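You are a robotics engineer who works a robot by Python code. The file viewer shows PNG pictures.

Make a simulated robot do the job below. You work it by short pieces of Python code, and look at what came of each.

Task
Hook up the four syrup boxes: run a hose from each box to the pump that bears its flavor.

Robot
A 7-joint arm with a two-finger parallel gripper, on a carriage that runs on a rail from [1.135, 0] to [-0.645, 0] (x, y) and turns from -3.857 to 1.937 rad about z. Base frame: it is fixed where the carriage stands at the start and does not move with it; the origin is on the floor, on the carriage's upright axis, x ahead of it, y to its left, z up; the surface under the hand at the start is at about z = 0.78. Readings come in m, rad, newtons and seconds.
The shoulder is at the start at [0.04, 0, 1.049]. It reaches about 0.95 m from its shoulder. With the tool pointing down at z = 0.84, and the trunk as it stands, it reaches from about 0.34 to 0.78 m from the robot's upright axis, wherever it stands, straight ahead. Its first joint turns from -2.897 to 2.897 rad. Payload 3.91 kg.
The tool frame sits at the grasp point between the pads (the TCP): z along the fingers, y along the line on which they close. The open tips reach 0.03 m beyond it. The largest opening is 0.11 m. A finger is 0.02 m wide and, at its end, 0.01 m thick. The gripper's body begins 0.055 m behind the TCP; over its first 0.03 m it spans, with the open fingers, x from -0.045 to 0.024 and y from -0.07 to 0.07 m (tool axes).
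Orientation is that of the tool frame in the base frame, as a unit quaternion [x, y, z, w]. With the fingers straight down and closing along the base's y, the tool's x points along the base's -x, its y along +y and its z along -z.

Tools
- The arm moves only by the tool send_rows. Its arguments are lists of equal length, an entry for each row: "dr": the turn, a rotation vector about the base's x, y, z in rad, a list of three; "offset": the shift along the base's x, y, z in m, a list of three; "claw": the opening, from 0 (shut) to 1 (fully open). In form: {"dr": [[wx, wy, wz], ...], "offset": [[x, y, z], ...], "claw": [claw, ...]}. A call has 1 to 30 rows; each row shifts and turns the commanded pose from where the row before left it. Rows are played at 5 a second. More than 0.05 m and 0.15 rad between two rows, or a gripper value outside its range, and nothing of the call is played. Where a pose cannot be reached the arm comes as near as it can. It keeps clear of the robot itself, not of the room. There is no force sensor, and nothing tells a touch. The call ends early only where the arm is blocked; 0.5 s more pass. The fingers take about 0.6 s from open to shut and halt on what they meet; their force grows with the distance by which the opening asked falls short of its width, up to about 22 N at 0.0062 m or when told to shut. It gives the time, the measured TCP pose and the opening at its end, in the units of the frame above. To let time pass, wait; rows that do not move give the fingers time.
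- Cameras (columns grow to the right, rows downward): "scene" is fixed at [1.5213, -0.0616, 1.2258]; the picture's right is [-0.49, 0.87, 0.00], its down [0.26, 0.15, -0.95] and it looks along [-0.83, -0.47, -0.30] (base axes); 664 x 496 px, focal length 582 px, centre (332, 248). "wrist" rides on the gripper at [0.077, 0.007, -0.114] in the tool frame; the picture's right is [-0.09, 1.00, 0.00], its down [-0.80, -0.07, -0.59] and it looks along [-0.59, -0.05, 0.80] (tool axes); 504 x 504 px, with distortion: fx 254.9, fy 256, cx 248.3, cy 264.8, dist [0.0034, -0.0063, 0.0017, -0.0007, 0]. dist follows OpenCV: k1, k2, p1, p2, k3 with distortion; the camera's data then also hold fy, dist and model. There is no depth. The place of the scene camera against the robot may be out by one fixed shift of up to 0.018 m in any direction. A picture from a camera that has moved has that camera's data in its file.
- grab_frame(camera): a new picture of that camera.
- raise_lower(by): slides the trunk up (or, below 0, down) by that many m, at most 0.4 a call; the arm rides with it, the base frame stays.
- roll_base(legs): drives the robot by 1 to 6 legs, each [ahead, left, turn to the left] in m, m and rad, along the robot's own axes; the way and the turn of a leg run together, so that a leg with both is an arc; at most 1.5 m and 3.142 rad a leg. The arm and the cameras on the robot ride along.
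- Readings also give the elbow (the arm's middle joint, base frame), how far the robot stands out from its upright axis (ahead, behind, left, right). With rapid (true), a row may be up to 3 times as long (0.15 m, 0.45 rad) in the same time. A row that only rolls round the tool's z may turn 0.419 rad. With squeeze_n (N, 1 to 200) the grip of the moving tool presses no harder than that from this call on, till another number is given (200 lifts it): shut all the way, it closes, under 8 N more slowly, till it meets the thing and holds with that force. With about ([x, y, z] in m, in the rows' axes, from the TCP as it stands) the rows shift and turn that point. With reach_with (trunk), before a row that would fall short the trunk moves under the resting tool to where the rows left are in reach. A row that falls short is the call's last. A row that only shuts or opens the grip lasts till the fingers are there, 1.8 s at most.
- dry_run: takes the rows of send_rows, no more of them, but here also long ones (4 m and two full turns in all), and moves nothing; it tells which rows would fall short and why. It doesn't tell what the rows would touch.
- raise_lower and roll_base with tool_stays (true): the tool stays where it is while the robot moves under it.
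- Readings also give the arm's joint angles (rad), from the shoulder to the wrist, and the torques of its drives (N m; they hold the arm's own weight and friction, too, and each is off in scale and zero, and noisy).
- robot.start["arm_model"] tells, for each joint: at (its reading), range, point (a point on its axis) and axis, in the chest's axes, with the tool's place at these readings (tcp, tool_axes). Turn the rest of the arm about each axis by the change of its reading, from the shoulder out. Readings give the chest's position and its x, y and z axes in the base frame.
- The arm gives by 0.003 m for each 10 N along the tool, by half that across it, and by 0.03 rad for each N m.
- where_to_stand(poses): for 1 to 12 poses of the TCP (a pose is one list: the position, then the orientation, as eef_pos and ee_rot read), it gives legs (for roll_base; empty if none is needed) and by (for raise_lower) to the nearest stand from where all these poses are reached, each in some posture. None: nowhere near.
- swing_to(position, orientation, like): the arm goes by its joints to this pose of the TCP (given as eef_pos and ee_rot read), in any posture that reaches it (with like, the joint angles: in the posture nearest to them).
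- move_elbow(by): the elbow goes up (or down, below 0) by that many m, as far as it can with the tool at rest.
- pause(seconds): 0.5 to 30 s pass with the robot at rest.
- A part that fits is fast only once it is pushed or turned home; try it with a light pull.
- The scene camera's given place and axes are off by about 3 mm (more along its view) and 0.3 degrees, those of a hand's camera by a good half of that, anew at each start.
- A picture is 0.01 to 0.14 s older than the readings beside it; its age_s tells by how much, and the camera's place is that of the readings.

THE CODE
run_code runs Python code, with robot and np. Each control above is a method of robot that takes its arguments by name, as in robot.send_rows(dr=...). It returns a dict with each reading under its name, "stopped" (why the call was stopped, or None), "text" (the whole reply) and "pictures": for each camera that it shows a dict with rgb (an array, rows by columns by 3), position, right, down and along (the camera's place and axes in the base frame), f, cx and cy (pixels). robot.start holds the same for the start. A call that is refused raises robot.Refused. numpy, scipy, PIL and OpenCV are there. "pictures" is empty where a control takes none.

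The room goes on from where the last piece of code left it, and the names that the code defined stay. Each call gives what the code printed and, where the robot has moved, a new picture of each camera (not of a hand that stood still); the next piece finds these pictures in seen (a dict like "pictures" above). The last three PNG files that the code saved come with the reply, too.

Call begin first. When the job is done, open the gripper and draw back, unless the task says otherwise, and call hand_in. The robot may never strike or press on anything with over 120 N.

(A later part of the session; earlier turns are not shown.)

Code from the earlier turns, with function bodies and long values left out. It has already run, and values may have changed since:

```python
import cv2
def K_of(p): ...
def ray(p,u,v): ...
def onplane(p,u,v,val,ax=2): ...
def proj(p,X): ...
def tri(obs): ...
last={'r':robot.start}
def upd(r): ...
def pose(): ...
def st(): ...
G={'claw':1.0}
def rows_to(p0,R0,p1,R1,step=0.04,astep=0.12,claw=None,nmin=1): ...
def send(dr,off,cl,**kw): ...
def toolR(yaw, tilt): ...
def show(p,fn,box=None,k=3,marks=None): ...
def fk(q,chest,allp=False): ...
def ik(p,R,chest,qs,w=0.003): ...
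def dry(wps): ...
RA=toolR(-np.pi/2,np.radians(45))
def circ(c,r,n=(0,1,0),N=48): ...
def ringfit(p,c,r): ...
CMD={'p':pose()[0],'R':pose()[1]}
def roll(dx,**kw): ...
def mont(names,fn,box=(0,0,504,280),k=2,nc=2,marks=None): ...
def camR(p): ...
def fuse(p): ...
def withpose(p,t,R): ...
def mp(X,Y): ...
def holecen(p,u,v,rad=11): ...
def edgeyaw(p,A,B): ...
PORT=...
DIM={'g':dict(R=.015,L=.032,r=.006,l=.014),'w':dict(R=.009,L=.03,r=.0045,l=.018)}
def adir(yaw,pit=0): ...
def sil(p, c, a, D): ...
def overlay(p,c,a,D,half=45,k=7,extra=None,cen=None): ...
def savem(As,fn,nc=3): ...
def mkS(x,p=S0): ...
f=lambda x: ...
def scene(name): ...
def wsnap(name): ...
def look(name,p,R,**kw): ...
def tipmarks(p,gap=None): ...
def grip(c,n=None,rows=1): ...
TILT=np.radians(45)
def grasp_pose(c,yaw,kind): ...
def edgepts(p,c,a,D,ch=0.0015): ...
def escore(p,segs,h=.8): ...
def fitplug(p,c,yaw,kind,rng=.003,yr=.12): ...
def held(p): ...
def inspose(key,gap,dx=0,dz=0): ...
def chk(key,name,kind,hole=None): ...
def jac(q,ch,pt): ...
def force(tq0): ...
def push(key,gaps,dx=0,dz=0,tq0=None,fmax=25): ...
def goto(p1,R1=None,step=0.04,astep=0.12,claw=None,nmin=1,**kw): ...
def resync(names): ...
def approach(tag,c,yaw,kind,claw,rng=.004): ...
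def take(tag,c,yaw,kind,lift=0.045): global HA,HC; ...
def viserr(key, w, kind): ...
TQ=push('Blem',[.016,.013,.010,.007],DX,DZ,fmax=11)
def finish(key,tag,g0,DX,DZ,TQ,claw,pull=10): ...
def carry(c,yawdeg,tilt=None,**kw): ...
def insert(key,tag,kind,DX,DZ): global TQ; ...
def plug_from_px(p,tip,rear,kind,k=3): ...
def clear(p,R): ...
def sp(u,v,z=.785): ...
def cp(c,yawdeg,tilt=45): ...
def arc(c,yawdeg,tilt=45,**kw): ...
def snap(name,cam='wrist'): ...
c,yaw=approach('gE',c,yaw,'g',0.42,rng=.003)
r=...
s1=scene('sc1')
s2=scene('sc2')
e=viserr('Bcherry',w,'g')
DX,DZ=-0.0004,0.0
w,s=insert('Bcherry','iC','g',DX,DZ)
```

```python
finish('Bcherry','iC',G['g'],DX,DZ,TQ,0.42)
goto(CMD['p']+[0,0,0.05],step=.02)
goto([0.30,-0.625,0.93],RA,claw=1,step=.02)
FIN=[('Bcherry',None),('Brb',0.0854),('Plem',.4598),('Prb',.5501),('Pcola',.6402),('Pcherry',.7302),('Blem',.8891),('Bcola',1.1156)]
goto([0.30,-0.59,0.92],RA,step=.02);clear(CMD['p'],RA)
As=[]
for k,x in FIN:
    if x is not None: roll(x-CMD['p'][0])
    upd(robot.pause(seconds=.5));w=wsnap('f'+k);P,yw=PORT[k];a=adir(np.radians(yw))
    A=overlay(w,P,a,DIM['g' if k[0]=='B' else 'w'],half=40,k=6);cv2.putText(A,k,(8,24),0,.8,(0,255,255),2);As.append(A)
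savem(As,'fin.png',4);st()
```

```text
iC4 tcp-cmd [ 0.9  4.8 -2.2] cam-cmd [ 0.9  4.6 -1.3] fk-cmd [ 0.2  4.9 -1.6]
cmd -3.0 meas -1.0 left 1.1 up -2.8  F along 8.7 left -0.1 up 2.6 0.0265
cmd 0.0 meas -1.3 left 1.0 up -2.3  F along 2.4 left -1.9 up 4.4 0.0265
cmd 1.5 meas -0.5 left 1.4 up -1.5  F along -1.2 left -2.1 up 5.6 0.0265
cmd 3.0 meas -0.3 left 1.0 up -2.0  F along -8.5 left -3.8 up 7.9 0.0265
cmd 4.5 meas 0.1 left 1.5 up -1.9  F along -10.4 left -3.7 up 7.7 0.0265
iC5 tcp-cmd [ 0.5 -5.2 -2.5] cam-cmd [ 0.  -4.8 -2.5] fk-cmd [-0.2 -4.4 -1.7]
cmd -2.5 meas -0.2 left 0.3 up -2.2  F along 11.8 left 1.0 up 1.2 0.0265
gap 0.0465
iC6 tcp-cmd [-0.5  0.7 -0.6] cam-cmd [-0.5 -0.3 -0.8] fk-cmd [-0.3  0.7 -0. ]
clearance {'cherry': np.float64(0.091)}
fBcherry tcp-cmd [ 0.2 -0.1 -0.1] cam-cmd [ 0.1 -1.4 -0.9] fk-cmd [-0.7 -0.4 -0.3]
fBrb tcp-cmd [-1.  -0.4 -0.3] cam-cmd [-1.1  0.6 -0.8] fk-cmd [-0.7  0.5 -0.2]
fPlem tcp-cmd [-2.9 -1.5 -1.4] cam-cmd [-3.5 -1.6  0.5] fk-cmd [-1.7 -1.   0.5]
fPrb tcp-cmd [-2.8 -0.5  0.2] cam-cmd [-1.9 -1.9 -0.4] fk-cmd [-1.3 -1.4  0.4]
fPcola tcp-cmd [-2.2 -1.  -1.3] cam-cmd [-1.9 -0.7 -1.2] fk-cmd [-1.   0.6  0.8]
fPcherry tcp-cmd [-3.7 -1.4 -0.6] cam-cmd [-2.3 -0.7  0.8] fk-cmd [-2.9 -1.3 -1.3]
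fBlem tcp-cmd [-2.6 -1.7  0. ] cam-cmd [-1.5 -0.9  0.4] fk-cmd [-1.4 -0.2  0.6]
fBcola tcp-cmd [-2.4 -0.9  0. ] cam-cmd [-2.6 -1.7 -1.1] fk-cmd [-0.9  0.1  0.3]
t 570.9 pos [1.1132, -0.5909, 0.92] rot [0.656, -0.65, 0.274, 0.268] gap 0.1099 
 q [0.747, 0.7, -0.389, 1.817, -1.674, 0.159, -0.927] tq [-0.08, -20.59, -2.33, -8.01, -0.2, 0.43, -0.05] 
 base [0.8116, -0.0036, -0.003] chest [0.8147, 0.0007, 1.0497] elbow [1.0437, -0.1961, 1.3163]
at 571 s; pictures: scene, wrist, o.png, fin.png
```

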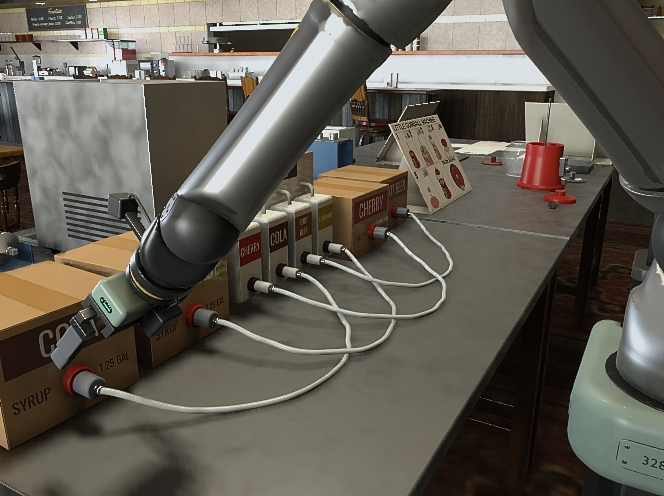

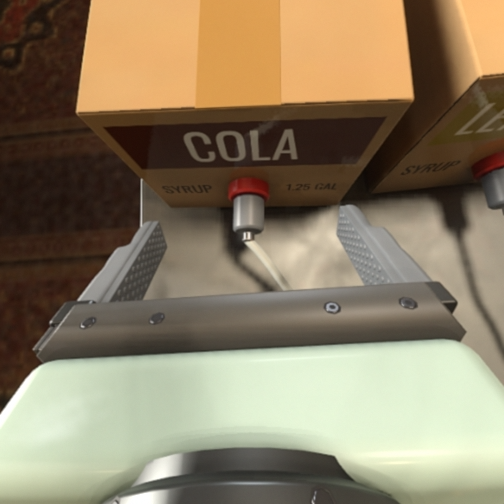

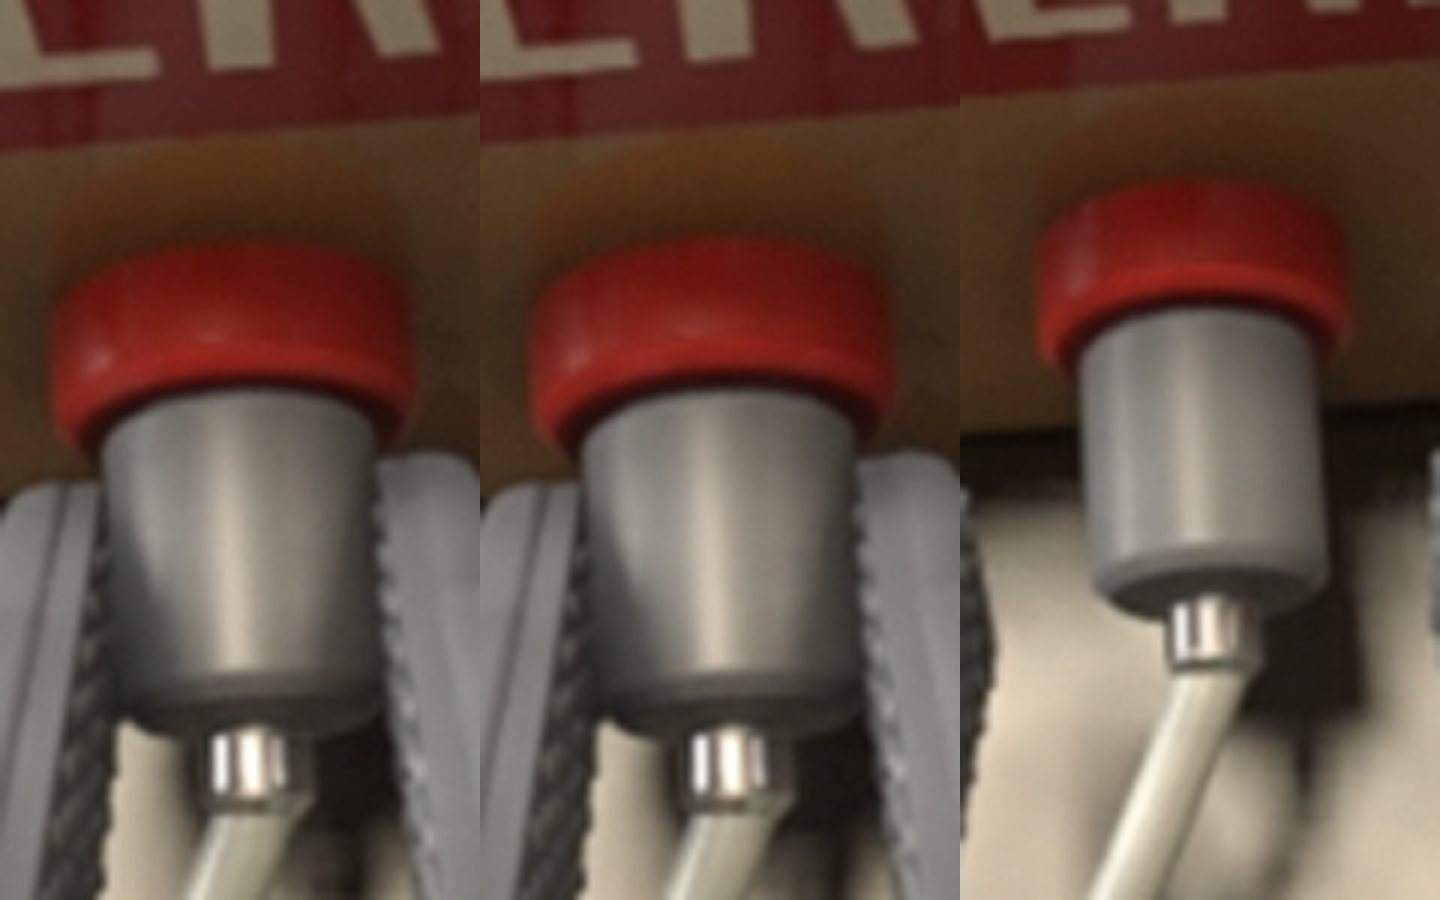

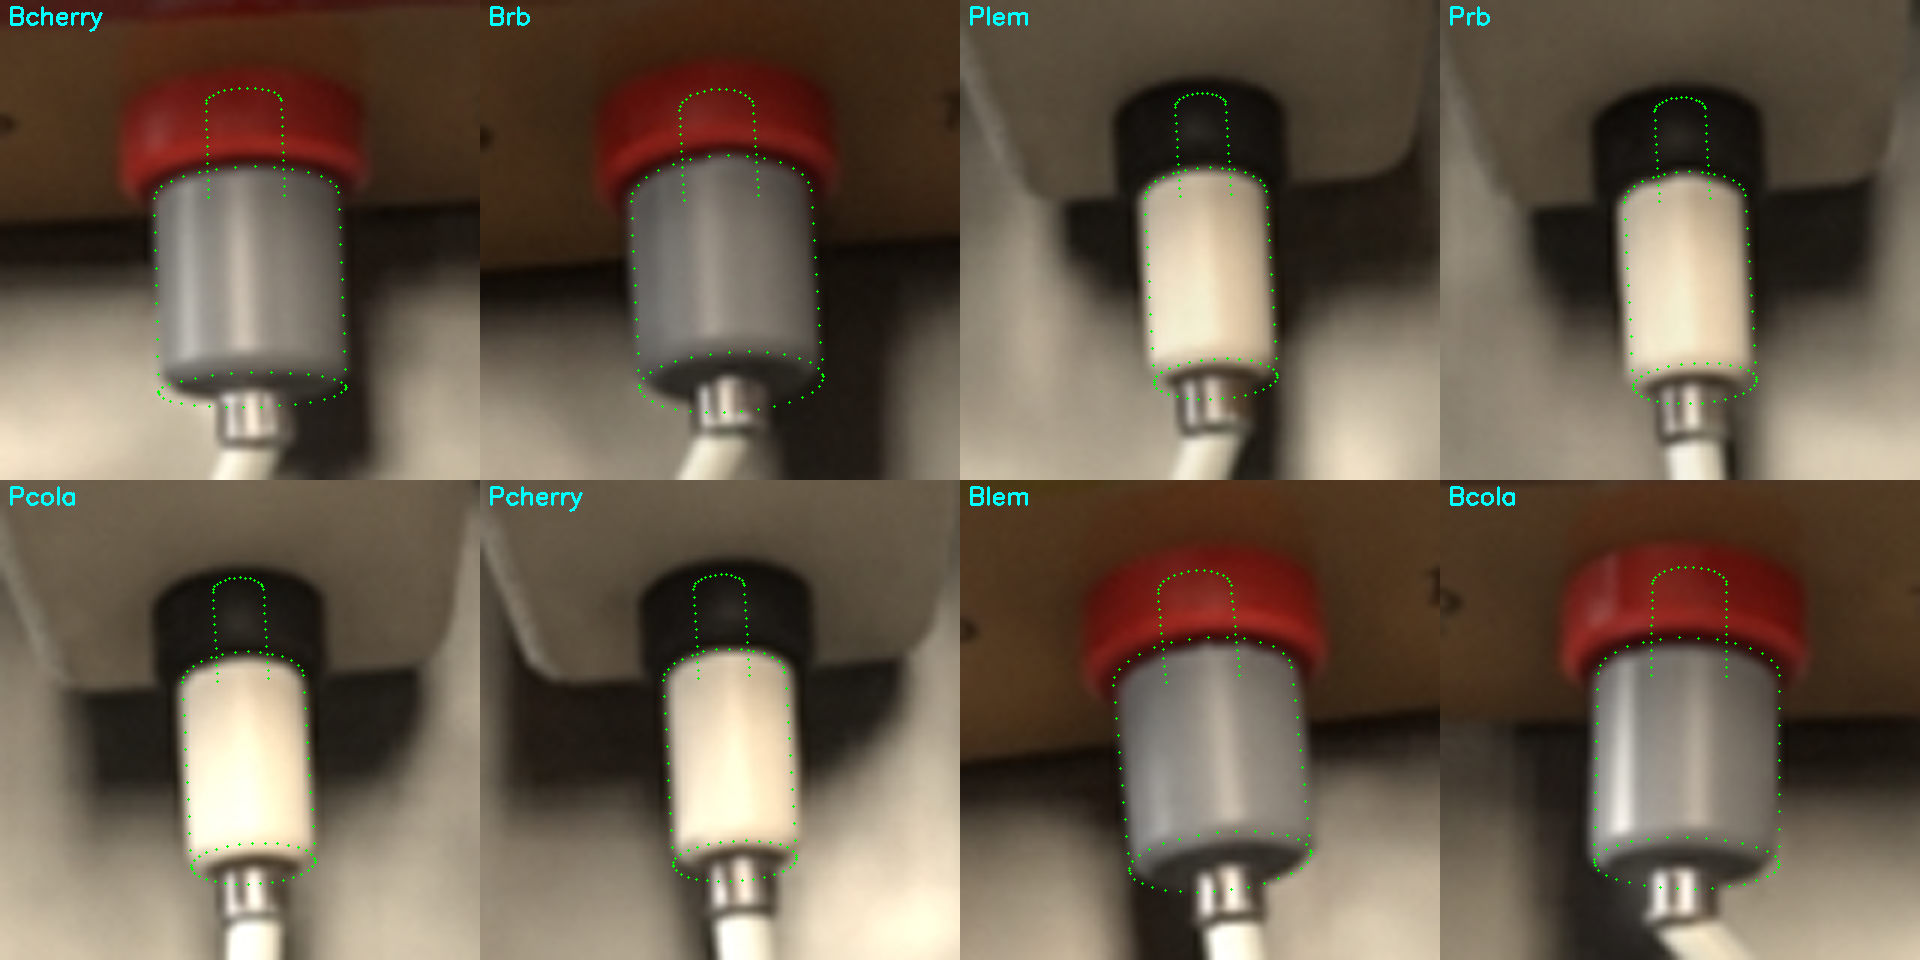

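```python
goto(CMD['p']+[0.02,0.05,0.05],toolR(np.radians(245),TILT))
goto([1.1,-0.42,1.15],toolR(np.radians(200),np.radians(5)));print(last['r']['joint angles'])
roll(-0.42)
w=look('ov',[0.66,-0.42,1.2],toolR(np.radians(195),np.radians(0)))
roll(-0.4);upd(robot.pause(seconds=2))
s=scene('end');show(s,'o.png',box=(0,140,520,460),k=3);st()
```

```text
[0.953, 0.248, -0.065, 1.583, -0.077, 1.323, -1.354]
ov tcp-cmd [ 1.4  0.7 -1.7] cam-cmd [ 1.3 -0.5 -0.9] fk-cmd [-0.7 -0.6 -2.8]
t 584.5 pos [0.2588, -0.4204, 1.1994] rot [-0.134, 0.991, -0.008, -0.001] gap 0.1099 
 q [1.002, 0.197, -0.091, 1.508, 0.01, 1.424, -1.363] tq [-0.15, -14.41, -0.27, -10.39, -0.12, -0.06, -0.05] 
 base [-0.0059, 0.0024, -0.005] chest [-0.0034, 0.0002, 1.0493] elbow [0.092, -0.0964, 1.414]
at 584 s; pictures: scene, wrist, o.png
```

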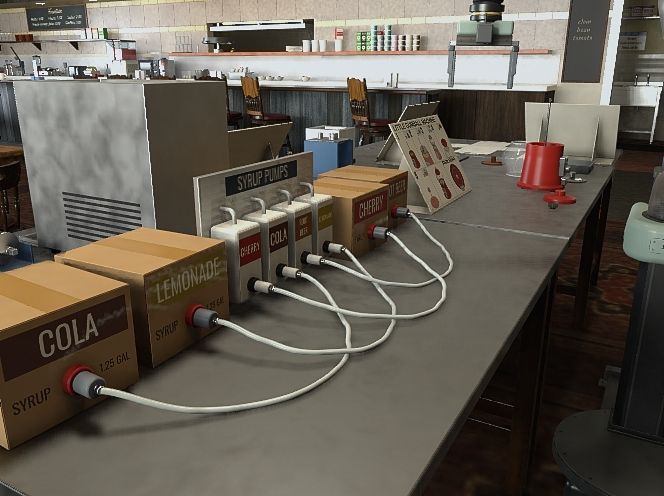

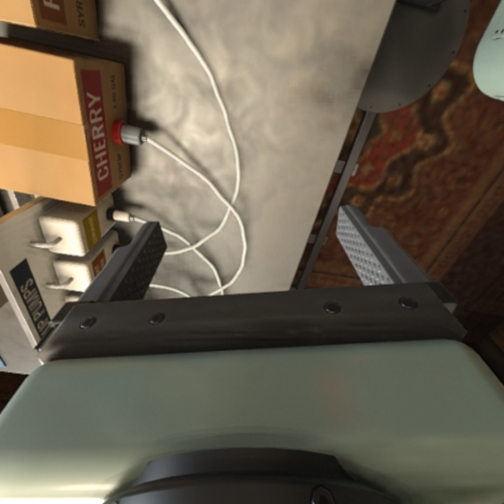

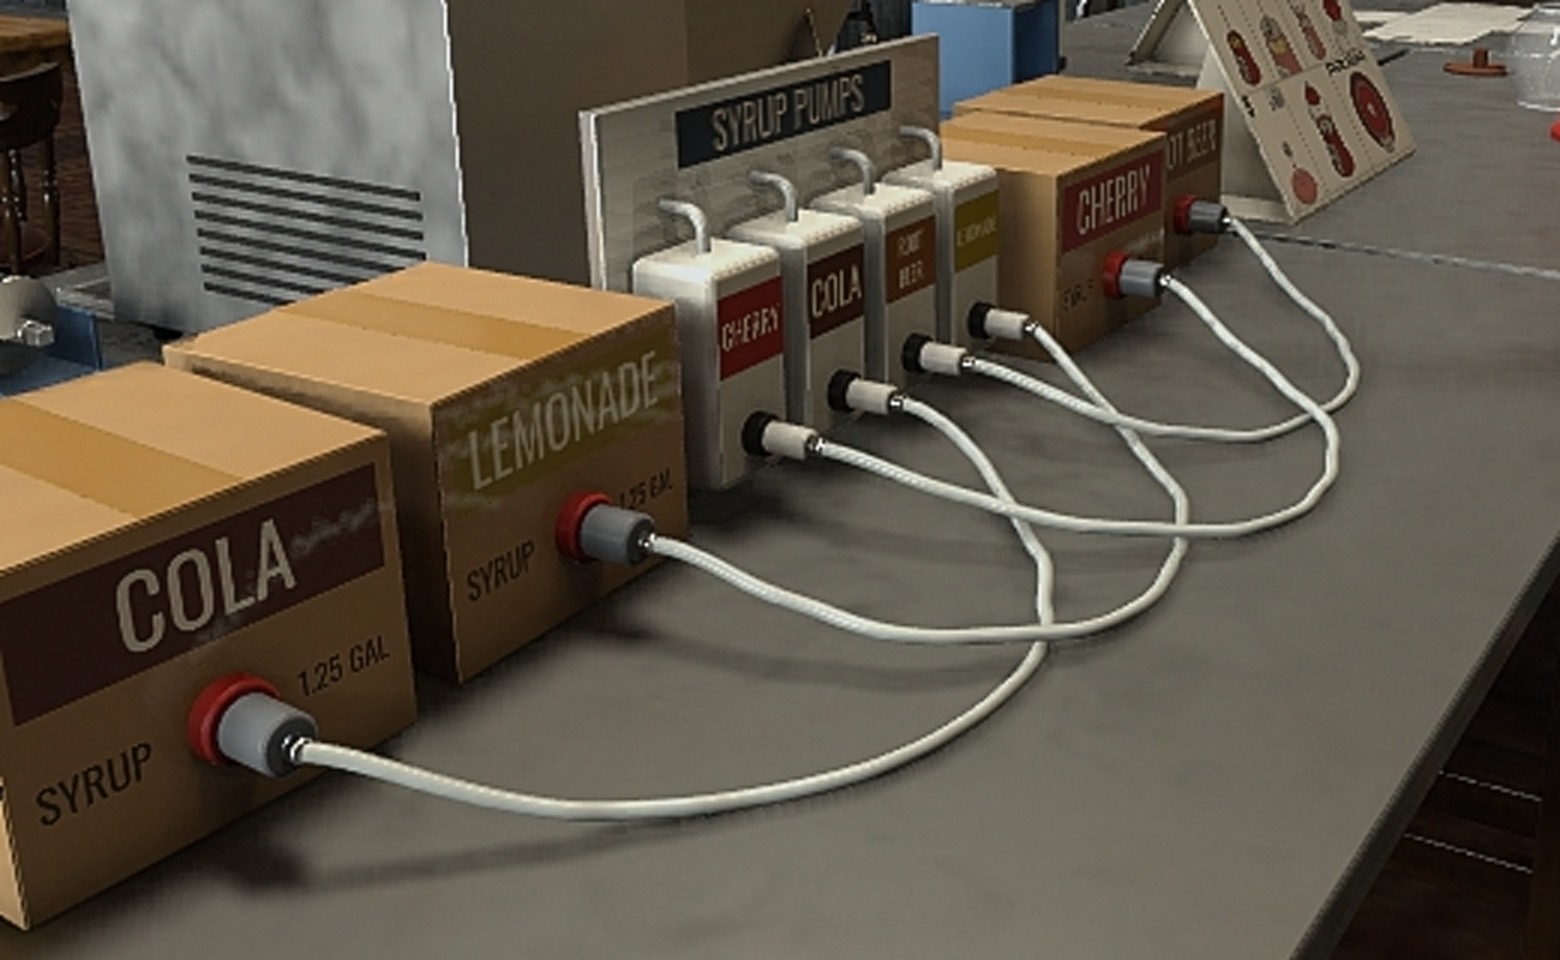

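Request:
hand_in()

```text
Handed in.
```

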